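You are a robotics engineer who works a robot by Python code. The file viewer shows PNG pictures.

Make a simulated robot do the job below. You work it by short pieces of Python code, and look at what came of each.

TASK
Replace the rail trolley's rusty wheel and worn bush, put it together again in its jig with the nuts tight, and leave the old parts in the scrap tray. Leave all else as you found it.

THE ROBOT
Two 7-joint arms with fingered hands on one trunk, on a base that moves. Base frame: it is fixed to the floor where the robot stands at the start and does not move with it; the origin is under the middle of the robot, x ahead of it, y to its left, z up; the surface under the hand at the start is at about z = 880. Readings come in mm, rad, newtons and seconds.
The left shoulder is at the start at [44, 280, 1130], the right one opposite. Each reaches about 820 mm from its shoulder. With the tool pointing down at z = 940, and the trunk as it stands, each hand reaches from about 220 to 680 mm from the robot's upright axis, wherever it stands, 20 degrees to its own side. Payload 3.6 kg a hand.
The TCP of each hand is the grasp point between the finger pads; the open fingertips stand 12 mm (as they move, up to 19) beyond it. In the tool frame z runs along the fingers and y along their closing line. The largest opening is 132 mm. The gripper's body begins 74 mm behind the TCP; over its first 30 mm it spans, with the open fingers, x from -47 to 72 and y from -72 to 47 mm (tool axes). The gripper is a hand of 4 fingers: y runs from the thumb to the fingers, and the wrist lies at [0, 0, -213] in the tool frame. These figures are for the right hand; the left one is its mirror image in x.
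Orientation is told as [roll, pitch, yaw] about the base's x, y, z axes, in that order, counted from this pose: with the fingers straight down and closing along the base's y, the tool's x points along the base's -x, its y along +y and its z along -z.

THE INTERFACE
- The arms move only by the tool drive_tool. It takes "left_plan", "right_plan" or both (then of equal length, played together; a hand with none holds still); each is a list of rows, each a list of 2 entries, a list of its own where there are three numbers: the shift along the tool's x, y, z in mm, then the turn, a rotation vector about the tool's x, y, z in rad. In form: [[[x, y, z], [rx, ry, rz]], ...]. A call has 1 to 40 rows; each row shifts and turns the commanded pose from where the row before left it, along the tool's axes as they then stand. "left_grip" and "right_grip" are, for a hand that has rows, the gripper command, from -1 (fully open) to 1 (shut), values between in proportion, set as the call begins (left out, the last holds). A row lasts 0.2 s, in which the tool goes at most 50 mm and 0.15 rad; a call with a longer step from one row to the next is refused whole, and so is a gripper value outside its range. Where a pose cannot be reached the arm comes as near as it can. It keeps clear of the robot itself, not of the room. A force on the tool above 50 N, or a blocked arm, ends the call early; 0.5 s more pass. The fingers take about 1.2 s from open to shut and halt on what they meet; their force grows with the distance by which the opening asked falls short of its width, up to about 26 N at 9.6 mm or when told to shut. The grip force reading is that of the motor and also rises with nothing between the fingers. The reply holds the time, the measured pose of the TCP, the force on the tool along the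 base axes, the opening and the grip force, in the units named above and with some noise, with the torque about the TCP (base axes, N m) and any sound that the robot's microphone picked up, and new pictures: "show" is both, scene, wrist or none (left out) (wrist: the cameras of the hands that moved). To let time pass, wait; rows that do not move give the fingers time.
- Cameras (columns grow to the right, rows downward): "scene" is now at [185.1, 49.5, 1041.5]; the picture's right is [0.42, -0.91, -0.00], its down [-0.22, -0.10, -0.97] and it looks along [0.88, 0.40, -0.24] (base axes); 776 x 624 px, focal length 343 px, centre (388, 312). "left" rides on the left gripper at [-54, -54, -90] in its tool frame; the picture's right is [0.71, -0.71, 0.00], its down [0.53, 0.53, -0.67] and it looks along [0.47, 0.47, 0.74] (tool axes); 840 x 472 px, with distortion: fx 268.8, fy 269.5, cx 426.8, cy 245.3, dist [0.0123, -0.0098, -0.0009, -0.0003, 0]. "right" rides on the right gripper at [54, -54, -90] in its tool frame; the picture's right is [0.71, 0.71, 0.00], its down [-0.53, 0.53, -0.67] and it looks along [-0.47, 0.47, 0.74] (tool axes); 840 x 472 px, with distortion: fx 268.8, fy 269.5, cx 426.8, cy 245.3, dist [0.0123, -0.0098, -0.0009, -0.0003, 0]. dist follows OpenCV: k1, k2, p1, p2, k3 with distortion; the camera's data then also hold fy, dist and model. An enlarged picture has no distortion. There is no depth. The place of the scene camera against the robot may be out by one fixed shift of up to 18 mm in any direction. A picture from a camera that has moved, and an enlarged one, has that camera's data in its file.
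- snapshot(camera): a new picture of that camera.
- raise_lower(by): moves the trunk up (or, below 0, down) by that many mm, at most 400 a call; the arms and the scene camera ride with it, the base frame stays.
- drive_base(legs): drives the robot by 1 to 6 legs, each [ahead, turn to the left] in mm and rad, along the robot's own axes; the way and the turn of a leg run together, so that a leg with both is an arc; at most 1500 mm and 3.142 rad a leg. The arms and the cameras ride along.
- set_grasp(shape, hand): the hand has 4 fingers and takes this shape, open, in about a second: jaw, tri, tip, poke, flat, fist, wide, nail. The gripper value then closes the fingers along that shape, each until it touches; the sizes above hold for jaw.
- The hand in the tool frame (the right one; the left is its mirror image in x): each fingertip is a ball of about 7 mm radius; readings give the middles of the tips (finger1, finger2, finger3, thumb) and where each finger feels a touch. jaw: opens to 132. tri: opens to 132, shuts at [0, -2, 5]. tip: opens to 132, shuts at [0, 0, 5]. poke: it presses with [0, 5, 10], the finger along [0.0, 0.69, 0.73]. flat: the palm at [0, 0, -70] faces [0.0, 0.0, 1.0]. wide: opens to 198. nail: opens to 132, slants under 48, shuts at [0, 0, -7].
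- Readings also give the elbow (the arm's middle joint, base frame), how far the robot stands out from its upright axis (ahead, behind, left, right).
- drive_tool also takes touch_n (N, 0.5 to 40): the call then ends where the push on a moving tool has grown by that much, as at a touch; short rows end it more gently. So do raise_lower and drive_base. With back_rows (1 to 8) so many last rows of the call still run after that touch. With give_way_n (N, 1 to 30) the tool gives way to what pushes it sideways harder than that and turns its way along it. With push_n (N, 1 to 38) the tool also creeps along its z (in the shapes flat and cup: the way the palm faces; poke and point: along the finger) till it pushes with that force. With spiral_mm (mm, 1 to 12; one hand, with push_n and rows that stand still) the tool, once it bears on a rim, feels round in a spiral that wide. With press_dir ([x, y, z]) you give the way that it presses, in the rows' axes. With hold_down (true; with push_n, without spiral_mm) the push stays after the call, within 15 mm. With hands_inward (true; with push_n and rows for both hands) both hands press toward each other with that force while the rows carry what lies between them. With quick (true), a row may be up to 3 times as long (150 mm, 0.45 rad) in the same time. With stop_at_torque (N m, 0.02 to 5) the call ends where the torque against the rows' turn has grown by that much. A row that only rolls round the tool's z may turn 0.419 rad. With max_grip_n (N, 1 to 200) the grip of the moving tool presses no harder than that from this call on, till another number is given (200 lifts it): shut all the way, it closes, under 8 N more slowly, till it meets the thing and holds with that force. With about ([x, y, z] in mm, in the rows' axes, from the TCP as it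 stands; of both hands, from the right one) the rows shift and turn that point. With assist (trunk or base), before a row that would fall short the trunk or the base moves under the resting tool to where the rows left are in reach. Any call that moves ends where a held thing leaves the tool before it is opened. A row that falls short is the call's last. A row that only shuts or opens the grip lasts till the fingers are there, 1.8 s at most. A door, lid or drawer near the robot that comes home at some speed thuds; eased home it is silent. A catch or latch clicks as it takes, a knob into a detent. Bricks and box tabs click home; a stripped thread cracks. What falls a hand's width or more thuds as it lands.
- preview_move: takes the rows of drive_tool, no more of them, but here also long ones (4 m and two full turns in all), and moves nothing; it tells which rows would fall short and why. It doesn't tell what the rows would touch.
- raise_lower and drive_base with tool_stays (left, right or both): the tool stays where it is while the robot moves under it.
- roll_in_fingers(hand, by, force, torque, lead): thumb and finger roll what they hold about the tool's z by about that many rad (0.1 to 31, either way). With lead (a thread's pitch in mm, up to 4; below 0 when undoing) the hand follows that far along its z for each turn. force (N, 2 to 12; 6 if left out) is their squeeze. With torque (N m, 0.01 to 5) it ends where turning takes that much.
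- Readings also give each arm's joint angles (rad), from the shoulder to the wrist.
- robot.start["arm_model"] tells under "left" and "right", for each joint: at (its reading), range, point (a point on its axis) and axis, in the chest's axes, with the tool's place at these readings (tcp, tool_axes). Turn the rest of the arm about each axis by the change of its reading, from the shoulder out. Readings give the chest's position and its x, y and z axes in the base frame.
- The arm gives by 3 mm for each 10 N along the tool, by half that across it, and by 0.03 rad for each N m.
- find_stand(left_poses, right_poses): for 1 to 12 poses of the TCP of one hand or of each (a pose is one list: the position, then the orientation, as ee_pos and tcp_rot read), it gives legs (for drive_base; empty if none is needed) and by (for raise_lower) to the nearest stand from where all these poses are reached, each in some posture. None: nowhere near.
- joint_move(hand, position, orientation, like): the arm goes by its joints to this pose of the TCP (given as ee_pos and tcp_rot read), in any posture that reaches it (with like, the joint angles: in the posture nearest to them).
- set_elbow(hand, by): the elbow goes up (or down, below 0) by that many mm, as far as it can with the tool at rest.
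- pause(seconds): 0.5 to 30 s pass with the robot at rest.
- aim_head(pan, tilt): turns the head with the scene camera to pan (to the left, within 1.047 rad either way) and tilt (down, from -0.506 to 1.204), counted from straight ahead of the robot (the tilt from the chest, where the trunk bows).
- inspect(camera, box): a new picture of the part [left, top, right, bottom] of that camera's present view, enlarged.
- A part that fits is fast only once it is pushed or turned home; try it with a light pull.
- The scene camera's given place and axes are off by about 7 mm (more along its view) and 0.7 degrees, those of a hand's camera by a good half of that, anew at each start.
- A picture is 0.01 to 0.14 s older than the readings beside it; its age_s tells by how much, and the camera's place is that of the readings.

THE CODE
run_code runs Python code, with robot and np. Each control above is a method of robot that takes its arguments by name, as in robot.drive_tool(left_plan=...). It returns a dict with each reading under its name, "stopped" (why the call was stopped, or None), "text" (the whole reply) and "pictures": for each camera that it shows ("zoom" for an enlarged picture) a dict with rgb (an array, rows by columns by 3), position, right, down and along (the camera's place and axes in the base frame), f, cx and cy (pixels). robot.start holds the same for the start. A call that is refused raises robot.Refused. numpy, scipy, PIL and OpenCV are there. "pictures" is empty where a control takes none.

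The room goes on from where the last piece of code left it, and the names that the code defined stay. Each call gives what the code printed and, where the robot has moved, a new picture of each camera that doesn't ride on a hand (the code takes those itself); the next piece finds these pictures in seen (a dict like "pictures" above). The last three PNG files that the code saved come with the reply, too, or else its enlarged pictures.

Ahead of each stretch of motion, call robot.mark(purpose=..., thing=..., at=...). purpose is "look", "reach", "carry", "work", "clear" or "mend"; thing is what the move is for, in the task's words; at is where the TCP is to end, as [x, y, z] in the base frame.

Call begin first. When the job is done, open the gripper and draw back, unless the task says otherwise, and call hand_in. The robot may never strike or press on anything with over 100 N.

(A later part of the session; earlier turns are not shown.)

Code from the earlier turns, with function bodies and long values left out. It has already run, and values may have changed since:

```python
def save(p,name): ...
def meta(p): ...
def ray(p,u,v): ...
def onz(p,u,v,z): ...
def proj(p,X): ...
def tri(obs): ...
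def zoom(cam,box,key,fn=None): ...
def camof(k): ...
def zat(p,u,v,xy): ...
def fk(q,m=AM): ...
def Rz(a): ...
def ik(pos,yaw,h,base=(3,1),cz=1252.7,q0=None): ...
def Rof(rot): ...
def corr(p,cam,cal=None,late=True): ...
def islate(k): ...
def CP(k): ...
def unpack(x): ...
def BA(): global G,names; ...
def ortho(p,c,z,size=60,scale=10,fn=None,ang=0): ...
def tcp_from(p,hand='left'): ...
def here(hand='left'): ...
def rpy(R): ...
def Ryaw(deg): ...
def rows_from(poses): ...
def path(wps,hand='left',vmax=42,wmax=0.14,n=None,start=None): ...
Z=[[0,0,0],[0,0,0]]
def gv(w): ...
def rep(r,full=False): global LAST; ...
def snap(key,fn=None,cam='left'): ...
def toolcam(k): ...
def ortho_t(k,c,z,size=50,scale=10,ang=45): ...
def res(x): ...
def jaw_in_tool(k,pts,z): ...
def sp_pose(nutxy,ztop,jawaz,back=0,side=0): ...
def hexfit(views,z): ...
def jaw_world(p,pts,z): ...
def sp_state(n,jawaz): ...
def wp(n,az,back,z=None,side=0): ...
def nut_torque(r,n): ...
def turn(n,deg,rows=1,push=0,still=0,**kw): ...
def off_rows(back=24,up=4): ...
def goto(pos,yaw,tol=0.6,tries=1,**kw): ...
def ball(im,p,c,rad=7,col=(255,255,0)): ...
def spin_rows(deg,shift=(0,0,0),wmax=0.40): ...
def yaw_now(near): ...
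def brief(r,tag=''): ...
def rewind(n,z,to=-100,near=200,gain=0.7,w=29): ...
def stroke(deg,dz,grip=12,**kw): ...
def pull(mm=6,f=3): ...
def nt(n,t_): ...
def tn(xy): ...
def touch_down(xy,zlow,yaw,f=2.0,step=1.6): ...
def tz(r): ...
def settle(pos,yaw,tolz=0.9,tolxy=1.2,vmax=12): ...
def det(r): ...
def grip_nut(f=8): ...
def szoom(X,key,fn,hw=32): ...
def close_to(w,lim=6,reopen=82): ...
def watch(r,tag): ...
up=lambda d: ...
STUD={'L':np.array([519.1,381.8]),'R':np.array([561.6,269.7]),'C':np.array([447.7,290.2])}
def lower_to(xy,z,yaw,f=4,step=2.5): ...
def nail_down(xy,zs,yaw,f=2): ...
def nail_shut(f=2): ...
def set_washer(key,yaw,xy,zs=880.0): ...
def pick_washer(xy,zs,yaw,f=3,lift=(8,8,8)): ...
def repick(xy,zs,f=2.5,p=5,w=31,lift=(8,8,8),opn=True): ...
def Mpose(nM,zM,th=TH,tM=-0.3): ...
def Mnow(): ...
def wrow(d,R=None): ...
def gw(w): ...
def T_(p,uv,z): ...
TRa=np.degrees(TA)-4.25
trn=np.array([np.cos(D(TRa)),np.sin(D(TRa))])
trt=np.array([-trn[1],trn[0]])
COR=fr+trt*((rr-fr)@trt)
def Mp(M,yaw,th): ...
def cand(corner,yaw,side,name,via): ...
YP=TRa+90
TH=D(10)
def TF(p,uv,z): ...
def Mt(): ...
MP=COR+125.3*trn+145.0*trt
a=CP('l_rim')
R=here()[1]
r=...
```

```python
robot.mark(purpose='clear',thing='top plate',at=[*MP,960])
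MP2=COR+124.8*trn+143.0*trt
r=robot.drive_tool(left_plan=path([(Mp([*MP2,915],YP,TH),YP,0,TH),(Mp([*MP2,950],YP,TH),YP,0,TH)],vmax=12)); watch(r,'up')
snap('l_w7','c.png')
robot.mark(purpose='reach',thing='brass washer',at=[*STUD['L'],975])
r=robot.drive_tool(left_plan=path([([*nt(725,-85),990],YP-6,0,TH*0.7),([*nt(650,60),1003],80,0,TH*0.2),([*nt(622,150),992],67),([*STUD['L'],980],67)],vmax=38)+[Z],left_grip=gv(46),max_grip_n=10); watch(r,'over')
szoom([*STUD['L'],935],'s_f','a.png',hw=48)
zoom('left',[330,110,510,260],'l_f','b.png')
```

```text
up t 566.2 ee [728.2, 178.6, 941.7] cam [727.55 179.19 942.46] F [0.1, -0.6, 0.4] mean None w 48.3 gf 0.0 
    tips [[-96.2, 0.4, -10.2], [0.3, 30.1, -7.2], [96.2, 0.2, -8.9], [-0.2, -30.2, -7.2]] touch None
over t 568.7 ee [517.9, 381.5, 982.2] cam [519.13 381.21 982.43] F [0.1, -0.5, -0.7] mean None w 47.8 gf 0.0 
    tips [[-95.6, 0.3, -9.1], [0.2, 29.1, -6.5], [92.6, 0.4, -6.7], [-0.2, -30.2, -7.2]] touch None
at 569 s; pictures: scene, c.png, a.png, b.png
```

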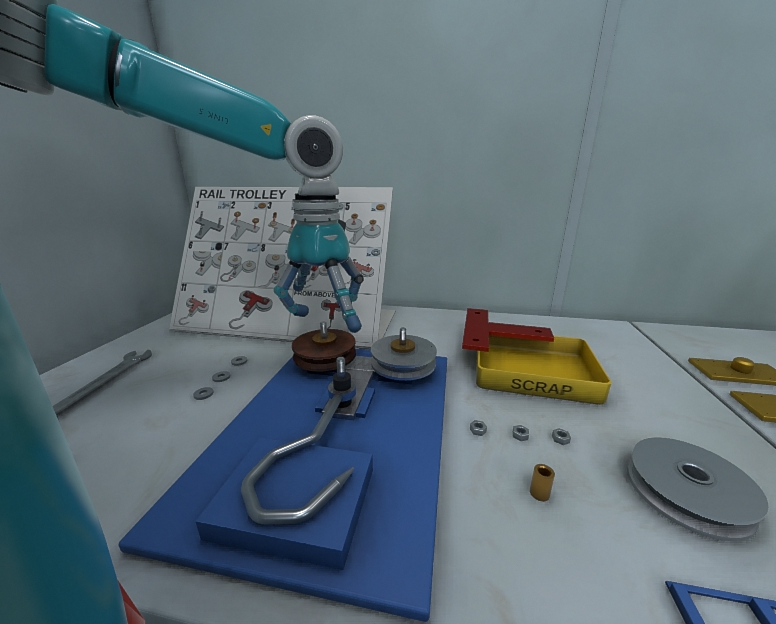

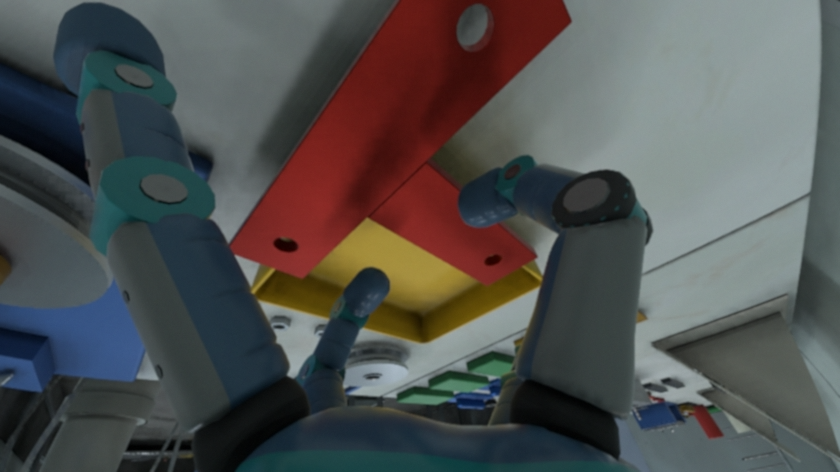

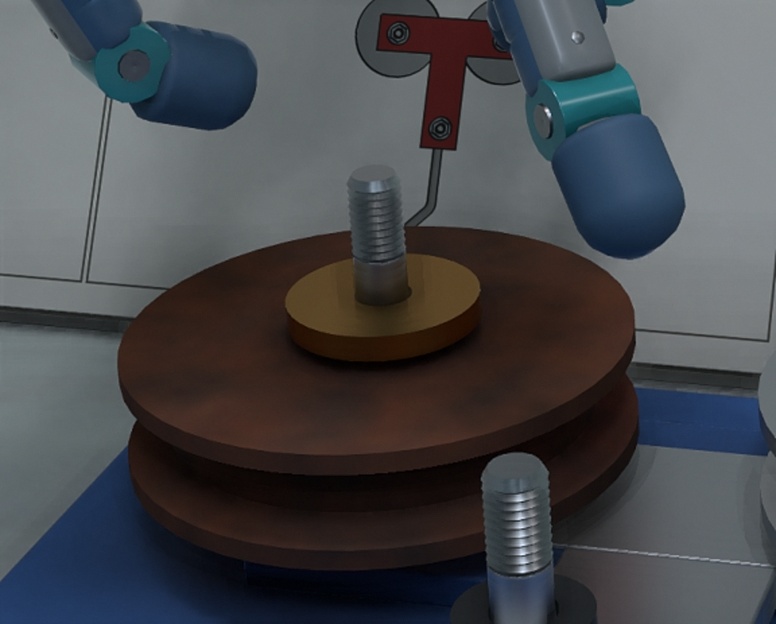

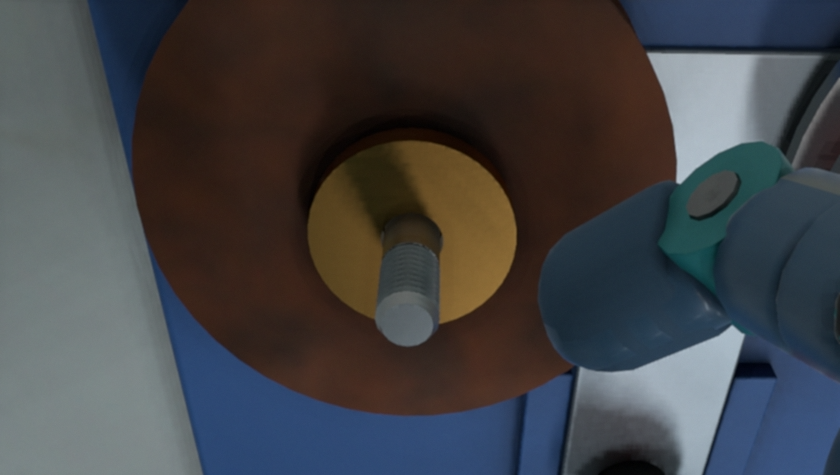

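```python
def circfit(p,pts,z):
    X=np.array([onz(p,u,v,z)[:2] for u,v in pts]); A=np.c_[2*X,np.ones(len(X))]; s=np.linalg.lstsq(A,(X**2).sum(1),rcond=None)[0]
    c=s[:2]; r_=np.sqrt(s[2]+c@c); return c.round(1),round(2*r_,1),(np.linalg.norm(X-c,axis=1)-r_).round(1)
p=CP('l_f')
print('washer',circfit(p,[(308,232),(412,141),(517,232),(340,293),(480,305),(335,172),(490,172)],939.7))
print('wheel',circfit(p,[(133,160),(200,325),(410,415),(560,378),(677,170),(650,55),(160,50)],931))
print('stud top',onz(p,406,325,963.7))
robot.mark(purpose='reach',thing='brass washer',at=[*STUD['L'],930])
r=robot.drive_tool(left_plan=path([([*STUD['L'],936],67)],vmax=14)+[Z]); t,R=here(); e=np.array([*STUD['L'],929.8])-t; print(e.round(1)); e=R.T@e
r=robot.drive_tool(left_plan=[[(e*0.5).tolist(),[0,0,0]],[(e*0.35).tolist(),[0,0,0]],[(e*0.15).tolist(),[0,0,0]],Z,Z]); watch(r,'down')
robot.mark(purpose='work',thing='brass washer',at=[*STUD['L'],972])
r=robot.drive_tool(left_plan=[Z]*2,left_grip=1,max_grip_n=3); watch(r,'shut')
for k in range(3):
    if r['left_finger_force']>2.2: break
    r=robot.drive_tool(left_plan=[Z]*2); watch(r,'wait')
szoom([*STUD['L'],935],'s_f','a.png',hw=48)
zoom('left',[340,170,500,300],'l_f2','b.png')
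```

```text
washer (array([519.5, 383.4]), np.float64(35.5), array([ 0.4, -0.1, -0. , -0.4,  0.1, -0.1, -0. ]))
wheel (array([518.6, 384.5]), np.float64(95.9), array([ 0. ,  0.2, -0.4,  0.4, -0.3,  0.2, -0.1]))
stud top [518.57 383.68 963.7 ]
[ 0.9  0.9 -3.4]
down t 571.3 ee [519.6, 381.5, 931.5] cam [519.22 382.27 931.46] F [0.5, -0.1, -1.1] mean [-0.35, -0.46, 0.19] w 47.8 gf 0.1 
    tips [[-95.6, 0.3, -9.1], [0.2, 29.1, -6.5], [92.6, 0.4, -6.7], [-0.2, -30.2, -7.2]] touch None
shut t 572.8 ee [518.9, 382.4, 929.9] cam [519.16 381.88 931.16] F [-2.2, 0.4, 0.3] mean [-0.82, 0.33, -0.06] w 33.0 gf 2.9 
    tips [[-89.7, 0.1, -3.7], [0.9, 22.4, -7.5], [89.4, -0.2, -4.0], [0.2, -23.1, -7.5]] touch [None, [-0.8, 18.6, -8.2], None, [0.6, -17.6, -7.1]]
at 573 s; pictures: scene, a.png, b.png
```

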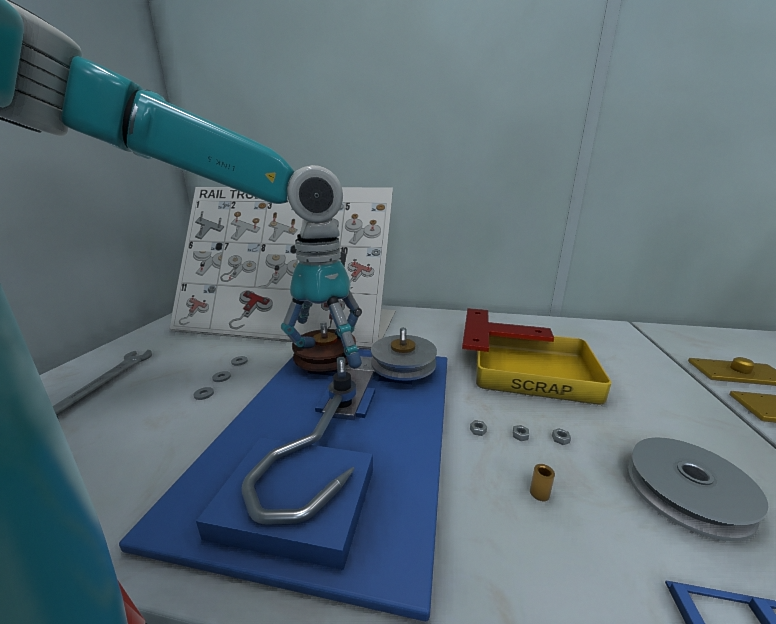

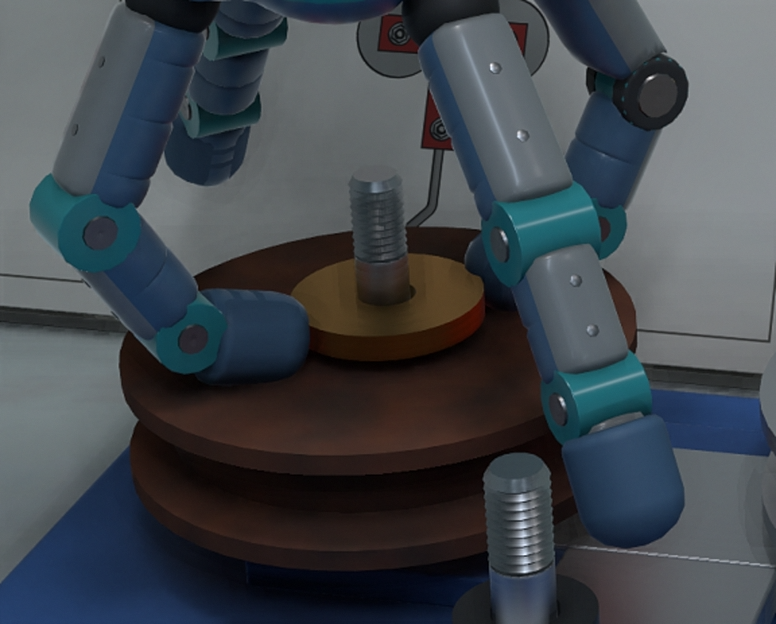

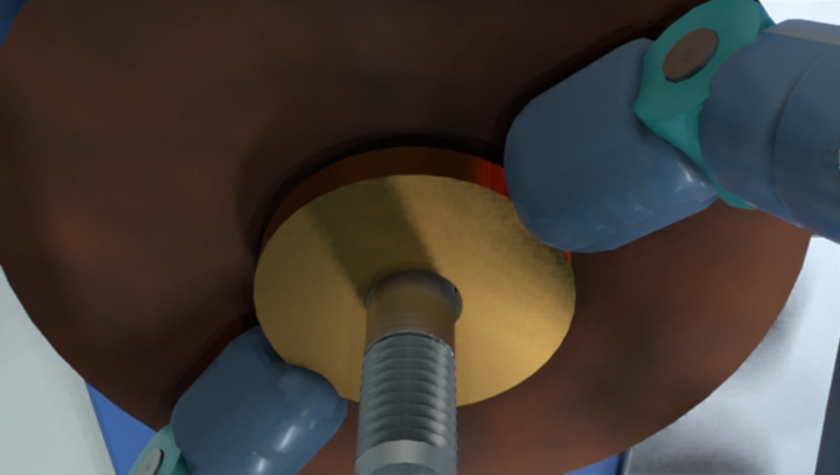

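```python
r=robot.drive_tool(left_plan=[up(6),up(9),up(10),up(10),up(6)]); watch(r,'lift')
szoom([*STUD['L'],955],'s_f','a.png',hw=48)
zoom('left',[340,170,500,300],'l_f2','b.png')
```

```text
lift t 573.9 ee [521.8, 382.0, 940.1] cam [521.47 381.82 941.17] F [0.7, -0.5, 0.2] mean None w 27.6 gf 3.0 stopped in row 3 (left hand): the held thing left the tool; the commanded pose is now the measured one
    tips [[-86.6, 0.2, -1.9], [0.6, 18.5, -7.8], [87.0, -0.7, -1.8], [-0.3, -20.8, -6.8]] touch None
at 575 s; pictures: scene, a.png, b.png
```

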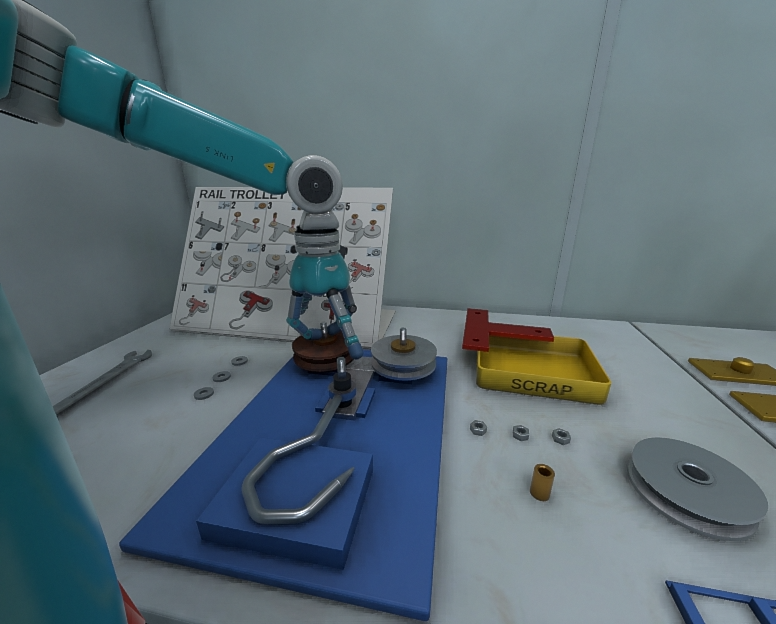

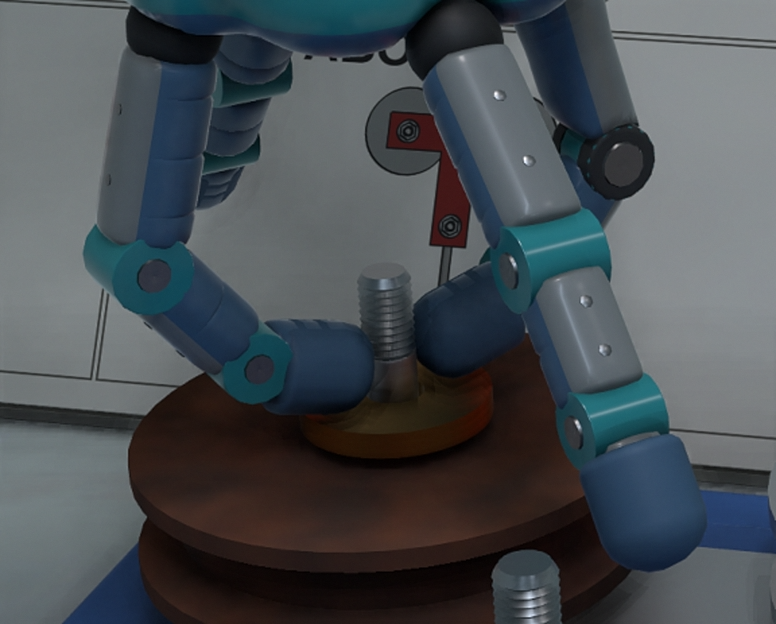

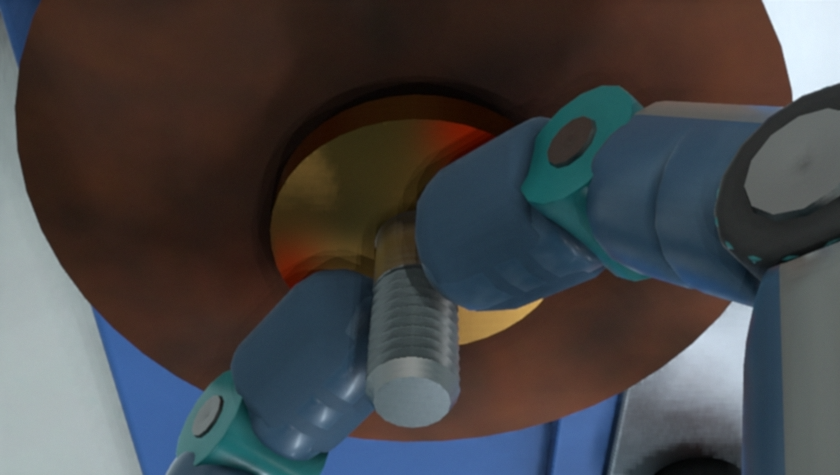

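```python
robot.mark(purpose='mend',thing='rusty wheel',at=[*STUD['L'],924])
WL=np.array([518.9,383.2])
r=robot.drive_tool(left_plan=[Z]+path([([*WL,968],67)],vmax=12),left_grip=gv(46),max_grip_n=20)
r=robot.set_grasp(shape='jaw',hand='left'); watch(r,'jaw')
zoom('left',[300,90,540,290],'l_g','b.png')
robot.mark(purpose='reach',thing='rusty wheel',at=[*WL,924])
r=robot.drive_tool(left_plan=path([([*WL,924],67)],vmax=12)+[Z],left_grip=gv(112),max_grip_n=20); watch(r,'down')
szoom([*STUD['L'],930],'s_g','a.png',hw=62)
snap('l_g2','c.png')
```

```text
jaw t 578.4 ee [518.5, 381.4, 967.4] cam [518.03 382.38 966.31] F [0.5, 0.4, -0.1] mean None w 127.9 gf 0.1 
    tips [[-74.2, 0.9, 4.9], [-0.1, 72.2, 4.7], [74.2, 0.2, 5.5], [0.0, -70.6, 4.9]] touch None
down t 580.0 ee [519.1, 384.0, 924.5] cam [519.79 383.25 924.82] F [0.3, -0.5, 0.3] mean None w 109.0 gf 0.1 
    tips [[-61.8, -0.9, 6.4], [0.5, 61.4, 5.7], [62.0, -0.6, 5.2], [-0.5, -61.8, 5.4]] touch None
at 580 s; pictures: scene, b.png, a.png, c.png
```

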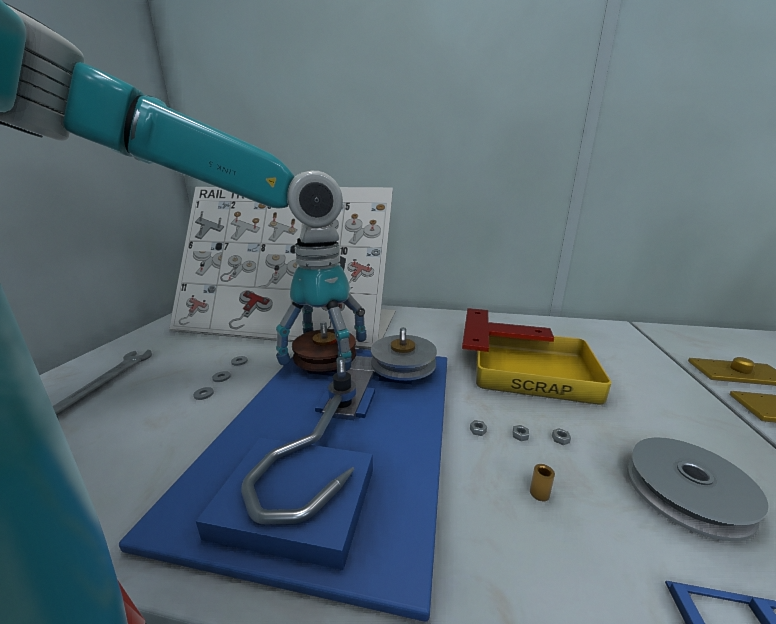

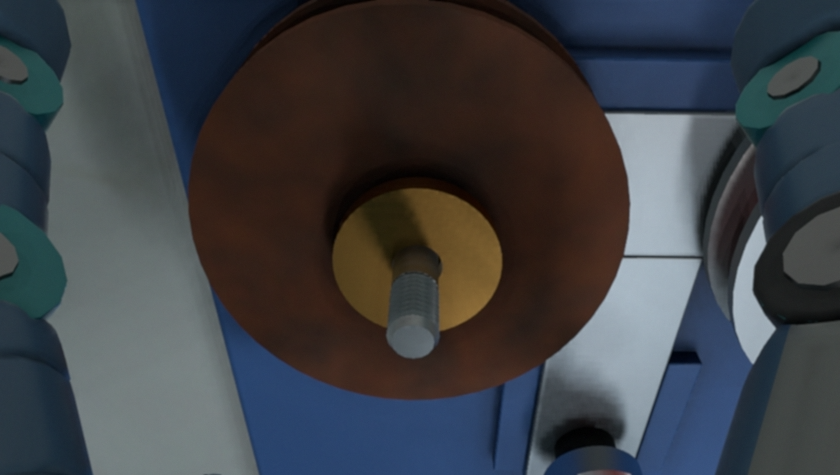

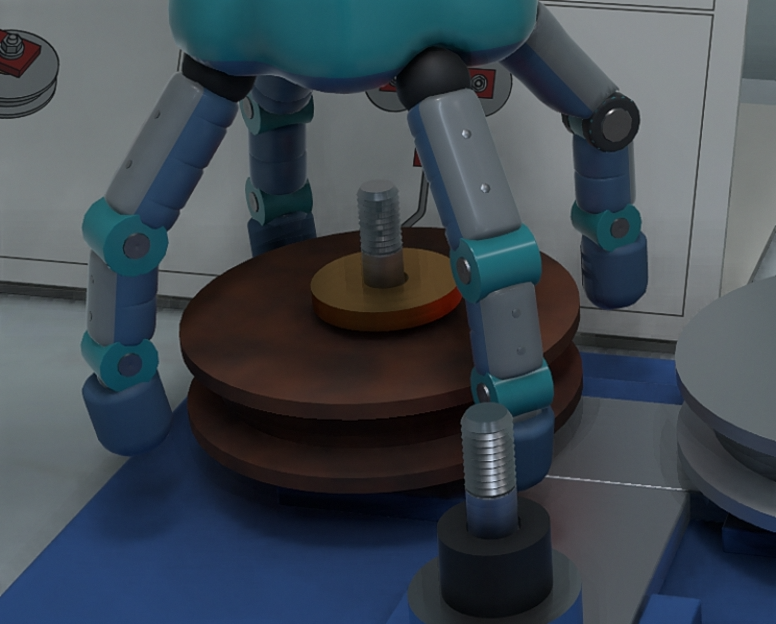

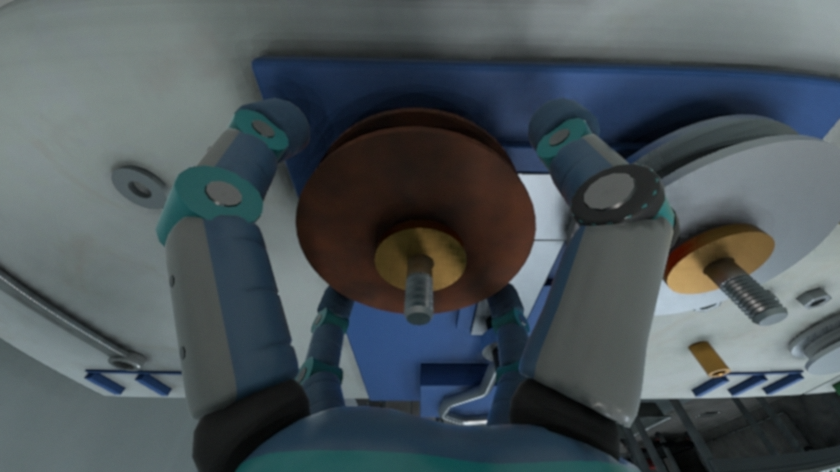

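```python
robot.mark(purpose='work',thing='rusty wheel',at=[*WL,985])
r=robot.drive_tool(left_plan=[Z]*2,left_grip=1,max_grip_n=12); watch(r,'shut')
for k in range(3):
    r=robot.drive_tool(left_plan=[Z]*2); watch(r,'wait'); print('    M',r['left_moment'])
    if r['left_finger_force']>10: break
szoom([*STUD['L'],930],'s_g','a.png',hw=62)
```

```text
shut t 582.8 ee [517.7, 383.2, 924.4] cam [517.69 382.69 923.41] F [0.3, 0.5, -4.1] mean [-0.2, 0.02, -0.5] w 80.9 gf 11.8 
    tips [[-47.1, -0.5, 4.8], [-0.7, 46.4, 4.9], [46.1, -0.1, 5.1], [0.5, -49.0, 5.7]] touch [[-47.6, 0.2, -1.9], [-1.1, 45.8, 0.5], [45.9, -1.7, -2.1], [0.5, -46.9, -2.5]]
wait t 583.2 ee [518.0, 383.1, 924.8] cam [518.04 382.59 923.78] F [-0.2, 0.8, -5.8] mean [-0.12, 0.09, -4.94] w 80.9 gf 11.9 
    tips [[-47.1, -0.5, 4.8], [-0.7, 46.4, 4.9], [46.1, -0.1, 5.1], [0.5, -49.0, 5.7]] touch [[-47.6, 1.2, -1.5], [-0.8, 45.5, 0.6], [46.4, -1.6, -2.2], [-0.2, -46.0, -2.1]]
    M [-0.03, 0.01, -0.01]
at 583 s; pictures: scene, a.png
```

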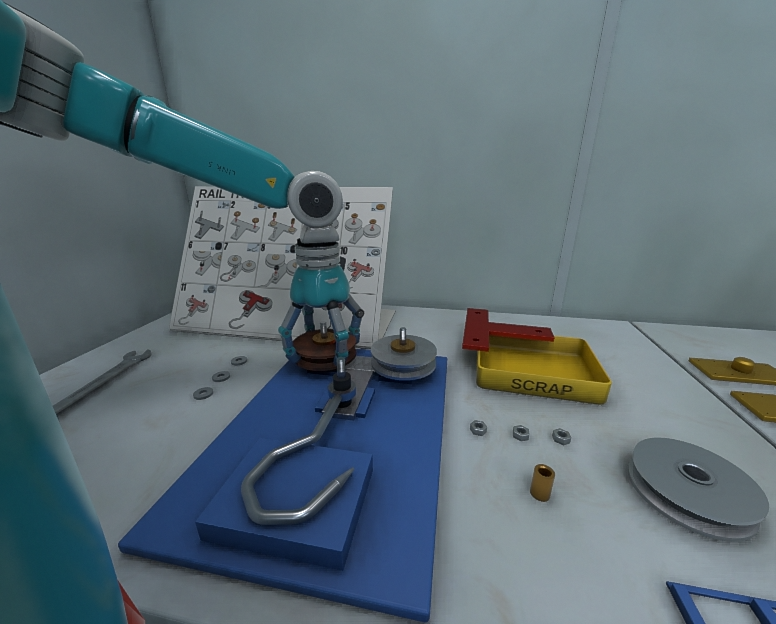

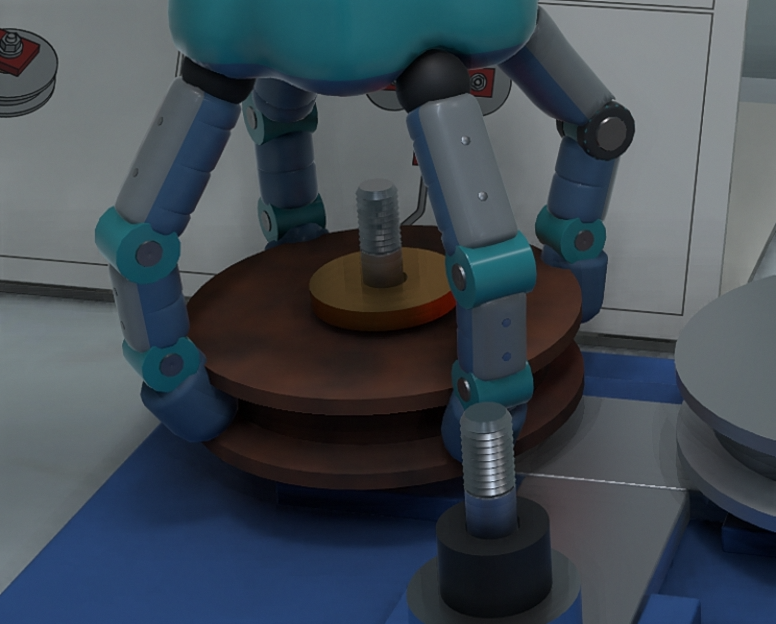

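```python
r=robot.drive_tool(left_plan=path([([*WL,960],67)],vmax=5)+[Z,Z],touch_n=14); watch(r,'lift'); print('    M',r['left_moment'])
szoom([*STUD['L'],945],'s_g','a.png',hw=62)
snap('l_g2','c.png')
```

```text
lift t 587.0 ee [518.2, 383.9, 960.3] cam [518.87 383.37 961.14] F [-1.2, 0.7, -9.8] mean [-0.06, 0.13, -9.83] w 81.3 gf 12.0 
    tips [[-47.1, -0.5, 4.8], [-0.7, 46.4, 4.9], [46.1, -0.1, 5.1], [0.5, -49.0, 5.7]] touch [[-47.4, 1.9, -1.9], [-1.6, 46.3, 1.2], [45.9, -0.9, -2.8], [-0.7, -45.1, -2.0]]
    M [0.0, 0.0, 0.0]
at 587 s; pictures: scene, a.png, c.png
```

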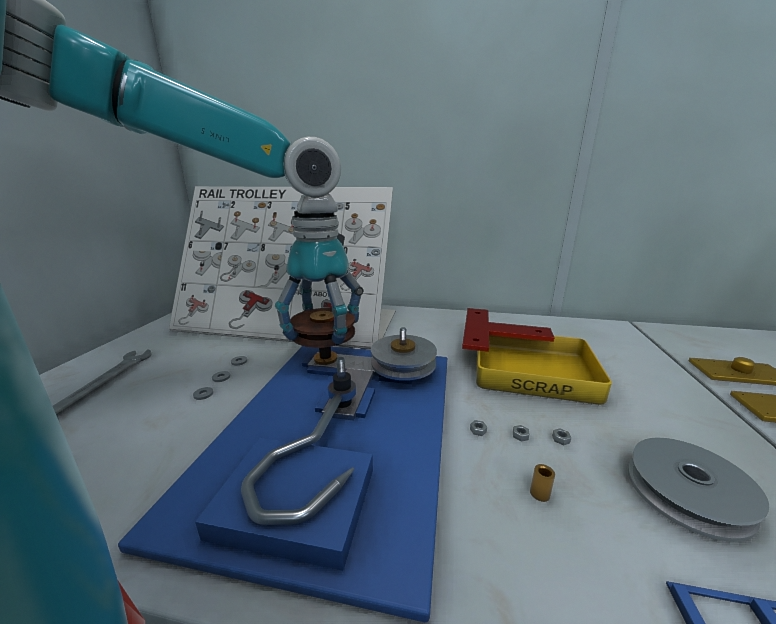

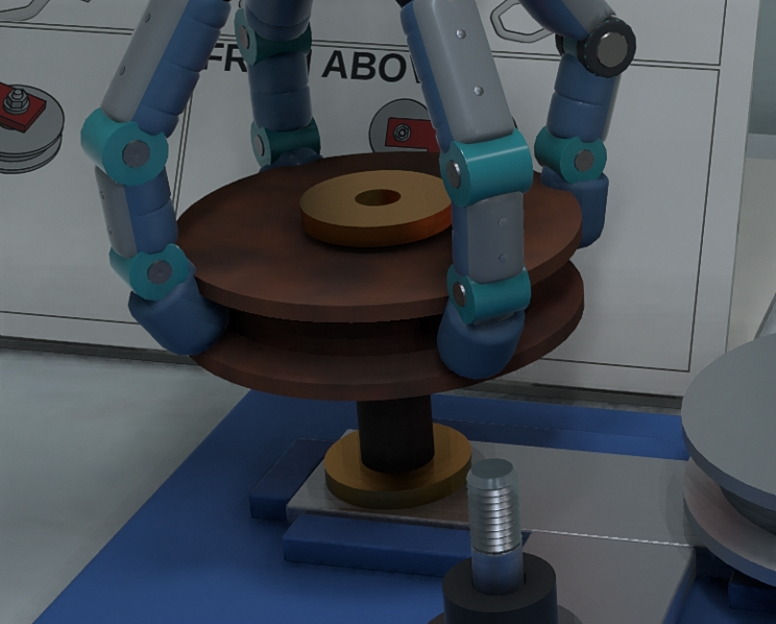

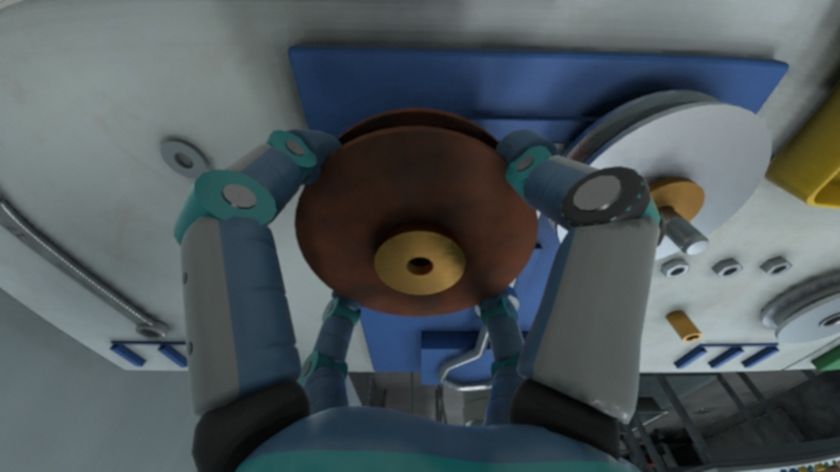

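```python
def TW(a,b): return COR+a*trn+b*trt
OW=TW(50,60); YT=TRa+45
robot.mark(purpose='carry',thing='rusty wheel',at=[*OW,901])
r=robot.drive_tool(left_plan=path([([*WL,985],67)],vmax=8),touch_n=14); watch(r,'off')
if not r['stopped']:
    r=robot.drive_tool(left_plan=path([([*nt(625,140),996],67),([*nt(645,-20),996],65),([*TW(48,80),975],YT),([*OW,946],YT)],vmax=24)+[Z]); watch(r,'over')
    t,R=here(); d=t[:2]-COR; print(d@trn,d@trt)
    szoom([*OW,925],'s_h','a.png',hw=80)
    snap('l_h','c.png')
```

```text
off t 588.6 ee [519.5, 383.6, 984.7] cam [519.91 382.94 984.98] F [-0.4, -0.3, -10.6] mean None w 81.3 gf 11.8 
    tips [[-47.1, -0.5, 4.8], [-0.7, 46.4, 4.9], [46.1, -0.1, 5.1], [0.5, -49.0, 5.7]] touch [[-47.3, 0.7, -0.9], [-0.7, 45.9, 1.1], [45.9, -1.3, -2.8], [0.0, -46.3, -2.3]]
over t 592.9 ee [682.9, 80.1, 944.3] cam [684.48  80.29 945.12] F [0.3, 0.8, -10.6] mean None w 81.1 gf 12.3 
    tips [[-47.1, -0.5, 4.8], [-0.7, 46.4, 4.9], [46.1, -0.1, 5.1], [0.5, -49.0, 5.7]] touch [[-47.3, 1.0, -0.1], [-0.3, 46.0, 0.7], [46.3, -0.7, -1.2], [0.3, -46.1, -1.8]]
51.280230945240554 61.03643540841737
at 593 s; pictures: scene, a.png, c.png
```

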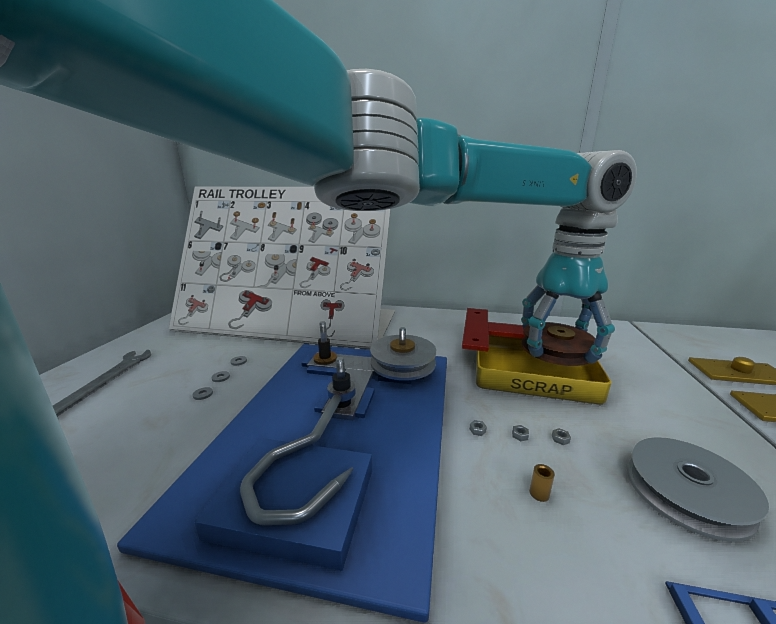

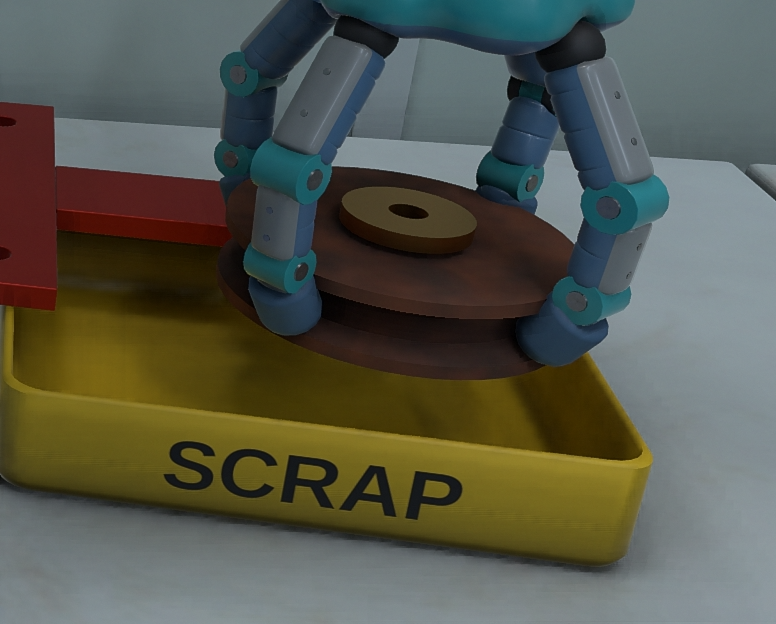

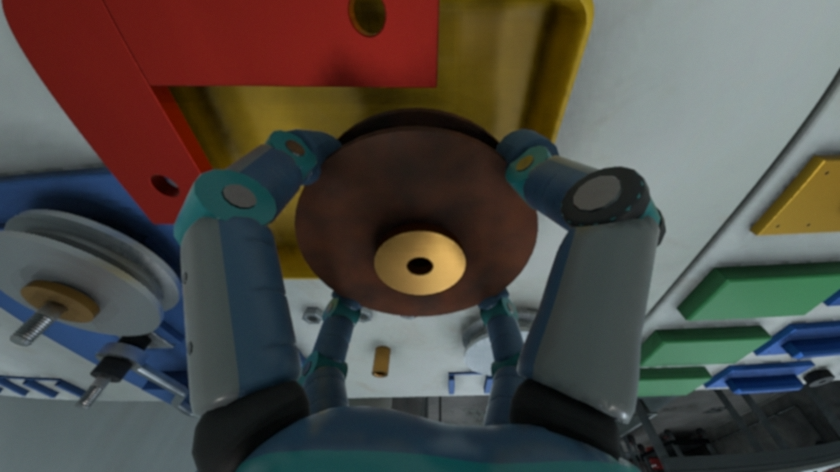

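```python
p=CP('l_h')
print('stem edge',[TF(p,uv,923) for uv in [(152,86),(300,86),(436,87)]],'near rim',[TF(p,uv,916) for uv in [(285,279),(310,279)]],'right rim',[TF(p,uv,916) for uv in [(592,20),(560,130)]])
OW=TW(50.5,60)
r=robot.drive_tool(left_plan=path([([*OW,912],YT)],vmax=6),touch_n=5); watch(r,'down')
if not r['stopped']:
    r=robot.drive_tool(left_plan=path([([*OW,897],YT)],vmax=2.2),touch_n=7); watch(r,'land')
t,R=here(); d=t[:2]-COR; print(d@trn,d@trt)
szoom([*OW,925],'s_h','a.png',hw=80)
snap('l_h2','c.png')
```

```text
stem edge [array([104.4, 157.4]), array([104.4, 103.9]), array([104.4,  55. ])] near rim [array([ -9.1, 151.6]), array([ -9.1, 135.1])] right rim [array([122.9,   3.1]), array([87.1,  1.9])]
down t 595.2 ee [684.1, 80.4, 911.5] cam [683.37  79.54 911.25] F [0.6, -0.3, -9.4] mean None w 81.1 gf 12.1 
    tips [[-47.1, -0.5, 4.8], [-0.7, 46.4, 4.9], [46.1, -0.1, 5.1], [0.5, -49.0, 5.7]] touch [[-47.4, 0.8, 0.0], [-1.3, 45.7, 1.1], [45.6, -0.6, -0.9], [-0.6, -46.3, -2.5]]
land t 597.6 ee [685.2, 78.1, 901.9] cam [684.27  78.11 901.3 ] F [-0.2, -0.9, -8.5] mean None w 80.5 gf 12.0 stopped in row 9 (left hand): the force on the tool changed by as much as was asked; the commanded pose now lies on the row's line, as far along as the tool got
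    tips [[-47.1, -0.5, 4.8], [-0.7, 46.4, 4.9], [46.1, -0.1, 5.1], [-0.5, -47.9, 5.5]] touch [[-47.4, 0.6, 1.4], [-0.8, 46.1, 0.5], [46.3, -1.3, 0.8], [0.2, -45.7, -2.7]]
50.42517112443996 59.02065695426238
at 598 s; pictures: scene, a.png, c.png
```

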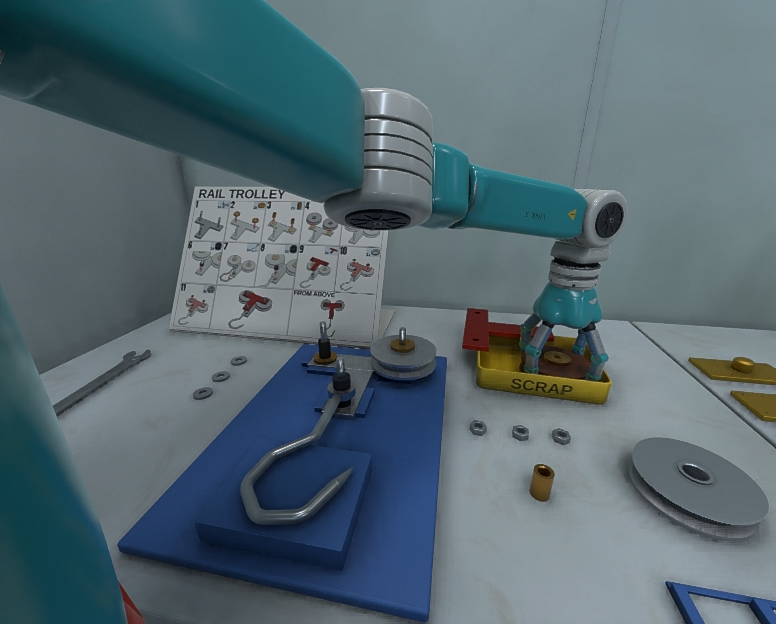

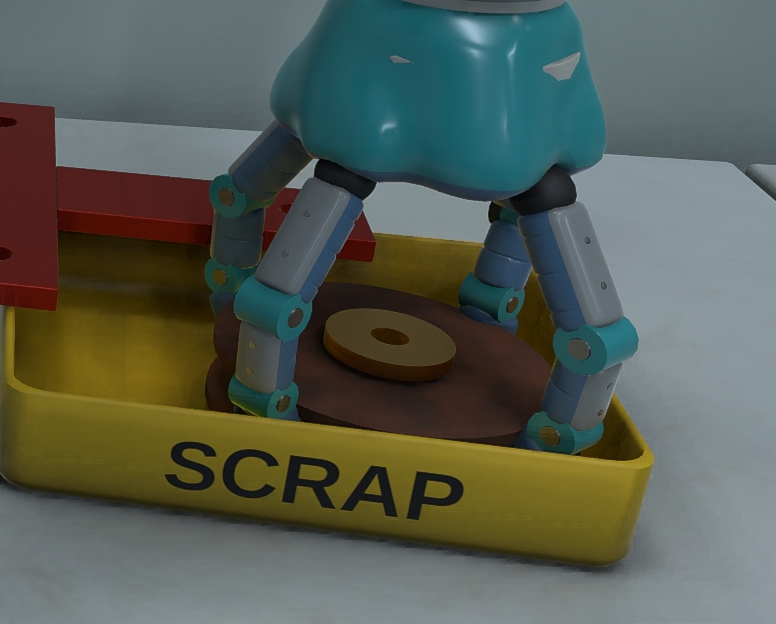

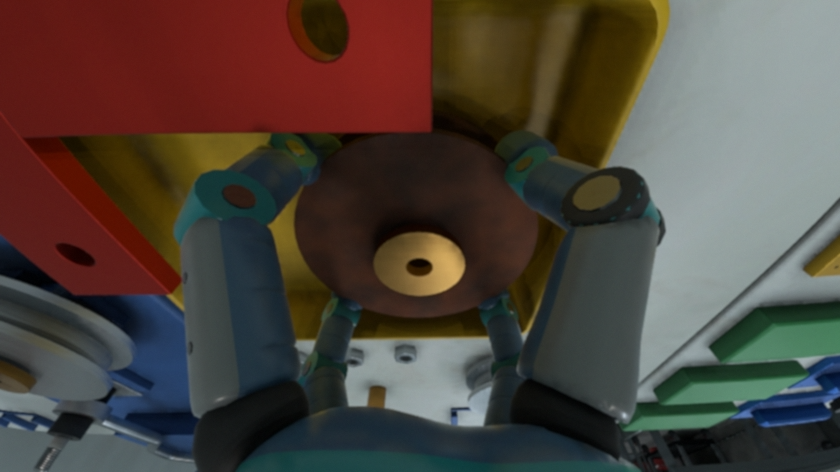

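```python
robot.mark(purpose='clear',thing='rusty wheel',at=[*OW,950])
r=robot.drive_tool(left_plan=[up(-1.2),Z,Z],left_grip=gv(100),max_grip_n=12); watch(r,'open')
t,R=here()
r=robot.drive_tool(left_plan=path([([*t[:2],945],YT)],vmax=12),touch_n=6); watch(r,'up')
snap('l_i','c.png')
robot.mark(purpose='reach',thing='worn bush',at=[*STUD['L'],930])
r=robot.drive_tool(left_plan=path([([*TW(45,85),980],YT),([*nt(640,-10),1000],65),([*nt(624,140),998],67),([*WL,982],67)],vmax=40)+[Z],left_grip=gv(36),max_grip_n=12); watch(r,'over')
szoom([*STUD['L'],930],'s_i','a.png',hw=48)
zoom('left',[350,100,490,260],'l_i2','b.png')
```

```text
open t 598.7 ee [684.7, 78.5, 900.7] cam [683.77  78.5  899.68] F [0.3, 0.1, -1.0] mean [-0.49, 0.13, 0.04] w 96.7 gf 0.0 
    tips [[-56.2, -0.4, 5.6], [0.5, 56.5, 5.6], [55.9, -1.8, 6.2], [0.7, -57.3, 4.4]] touch None
up t 601.3 ee [684.6, 77.4, 945.9] cam [683.33  77.2  944.68] F [0.2, -0.6, 0.6] mean None w 99.2 gf 0.0 
    tips [[-56.2, -0.4, 5.6], [0.5, 56.5, 5.6], [55.9, -1.8, 6.2], [0.7, -57.3, 4.4]] touch None
over t 604.0 ee [519.3, 386.0, 984.7] cam [519.15 384.06 985.69] F [0.2, -0.8, 1.4] mean None w 36.3 gf 0.1 
    tips [[-24.3, 0.4, 4.8], [0.2, 24.4, 4.9], [23.9, 0.0, 5.1], [0.6, -25.5, 4.7]] touch None
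at 604 s; pictures: scene, c.png, a.png, b.png
```

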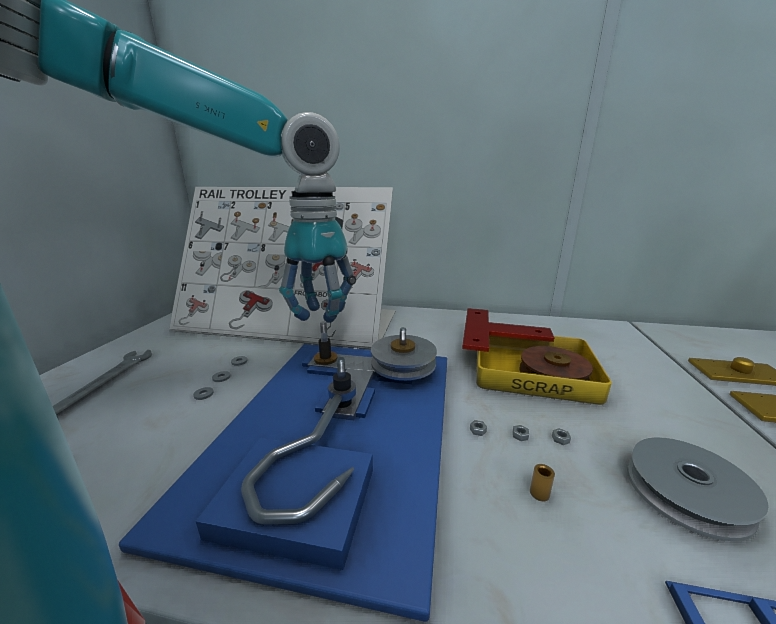

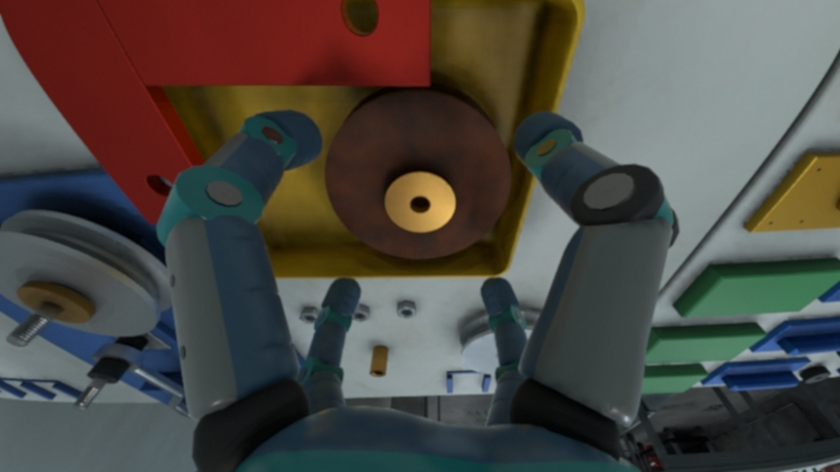

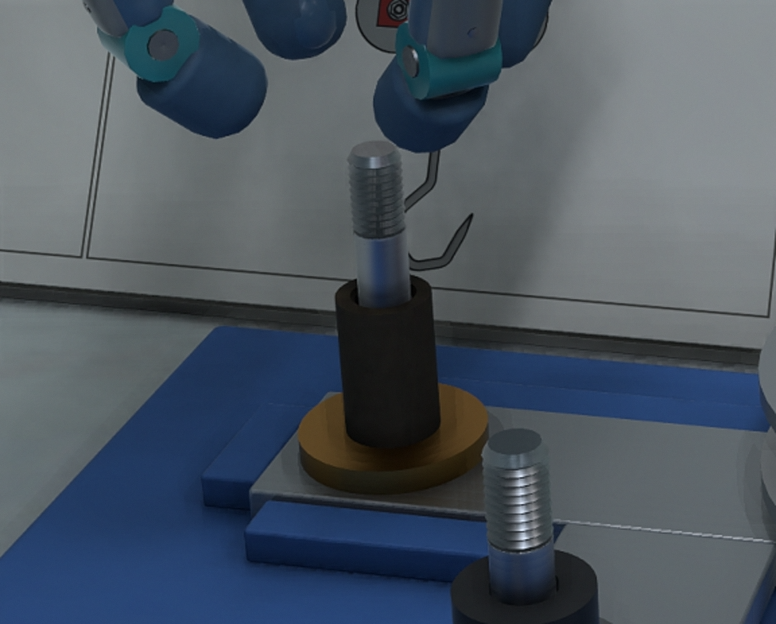

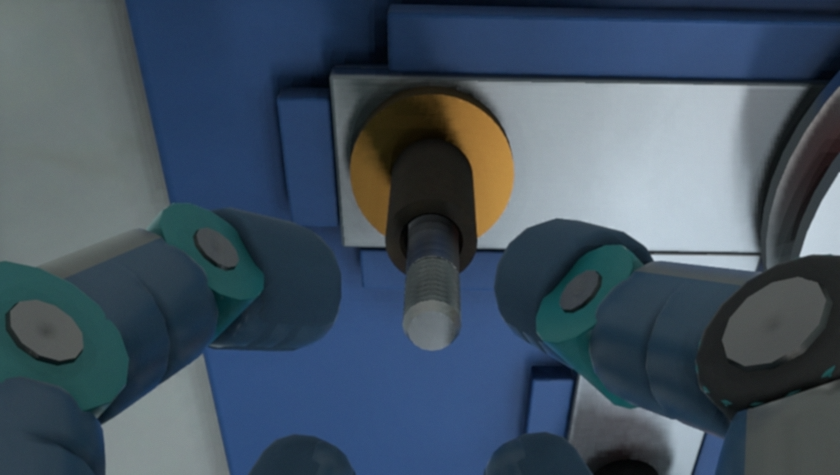

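```python
p=CP('l_i2'); print('stud top',onz(p,432,331,963.7))
SL=np.array([519.0,382.6])
r=robot.drive_tool(left_plan=path([([*SL,923],67)],vmax=16)+[Z]); watch(r,'down')
robot.mark(purpose='work',thing='worn bush',at=[*SL,990])
def shut_wait(f,n=3):
    r=robot.drive_tool(left_plan=[Z]*2,left_grip=1,max_grip_n=f); watch(r,'shut')
    for k in range(n):
        if r['left_finger_force']>0.75*f: break
        r=robot.drive_tool(left_plan=[Z]*2); watch(r,'wait')
    return r
r=shut_wait(6)
szoom([*STUD['L'],930],'s_i','a.png',hw=48)
r=robot.drive_tool(left_plan=path([([*SL,945],67)],vmax=10)); watch(r,'lift')
szoom([*STUD['L'],940],'s_i','b.png',hw=48)
```

```text
stud top [518.69 382.09 963.7 ]
down t 605.6 ee [519.3, 382.6, 923.5] cam [519.88 382.41 923.99] F [-0.6, 0.0, -0.3] mean None w 36.3 gf 0.0 
    tips [[-24.3, 0.4, 4.8], [0.2, 24.4, 4.9], [23.9, 0.0, 5.1], [0.6, -25.5, 4.7]] touch None
shut t 607.3 ee [519.5, 382.4, 923.5] cam [520.03 382.14 924.04] F [1.9, -1.0, 0.2] mean [0.31, -0.04, 0.08] w 12.0 gf 4.5 
    tips [[-13.2, -0.6, 5.0], [-0.6, 15.1, 4.6], [12.8, 0.5, 4.9], [-0.6, -10.7, 7.2]] touch [[-8.3, 0.4, 5.4], [1.3, 10.0, 5.4], [7.8, -1.3, 5.6], [-1.9, -6.7, 6.6]]
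wait t 608.1 ee [519.5, 382.4, 923.5] cam [520.02 382.13 924.05] F [1.6, -1.4, 1.2] mean [1.23, -0.33, 0.2] w 11.6 gf 5.2 
    tips [[-13.2, -0.6, 5.0], [-0.6, 15.1, 4.6], [12.8, 0.5, 4.9], [-0.6, -10.7, 7.2]] touch [[-9.1, 1.1, 5.1], [1.7, 9.8, 5.2], [7.8, -0.9, 5.3], [-0.8, -6.3, 5.8]]
lift t 609.4 ee [518.5, 381.9, 941.6] cam [519.17 381.45 941.87] F [3.0, -1.4, -2.0] mean None w 11.4 gf 5.9 
    tips [[-13.2, -0.6, 5.0], [-0.5, 13.9, 4.4], [12.8, 0.5, 4.9], [-0.6, -10.7, 7.2]] touch [[-8.7, 0.1, 6.1], [0.5, 8.6, 5.0], [7.7, 0.0, 5.7], [0.6, -7.2, 6.4]]
at 609 s; pictures: scene, a.png, b.png
```

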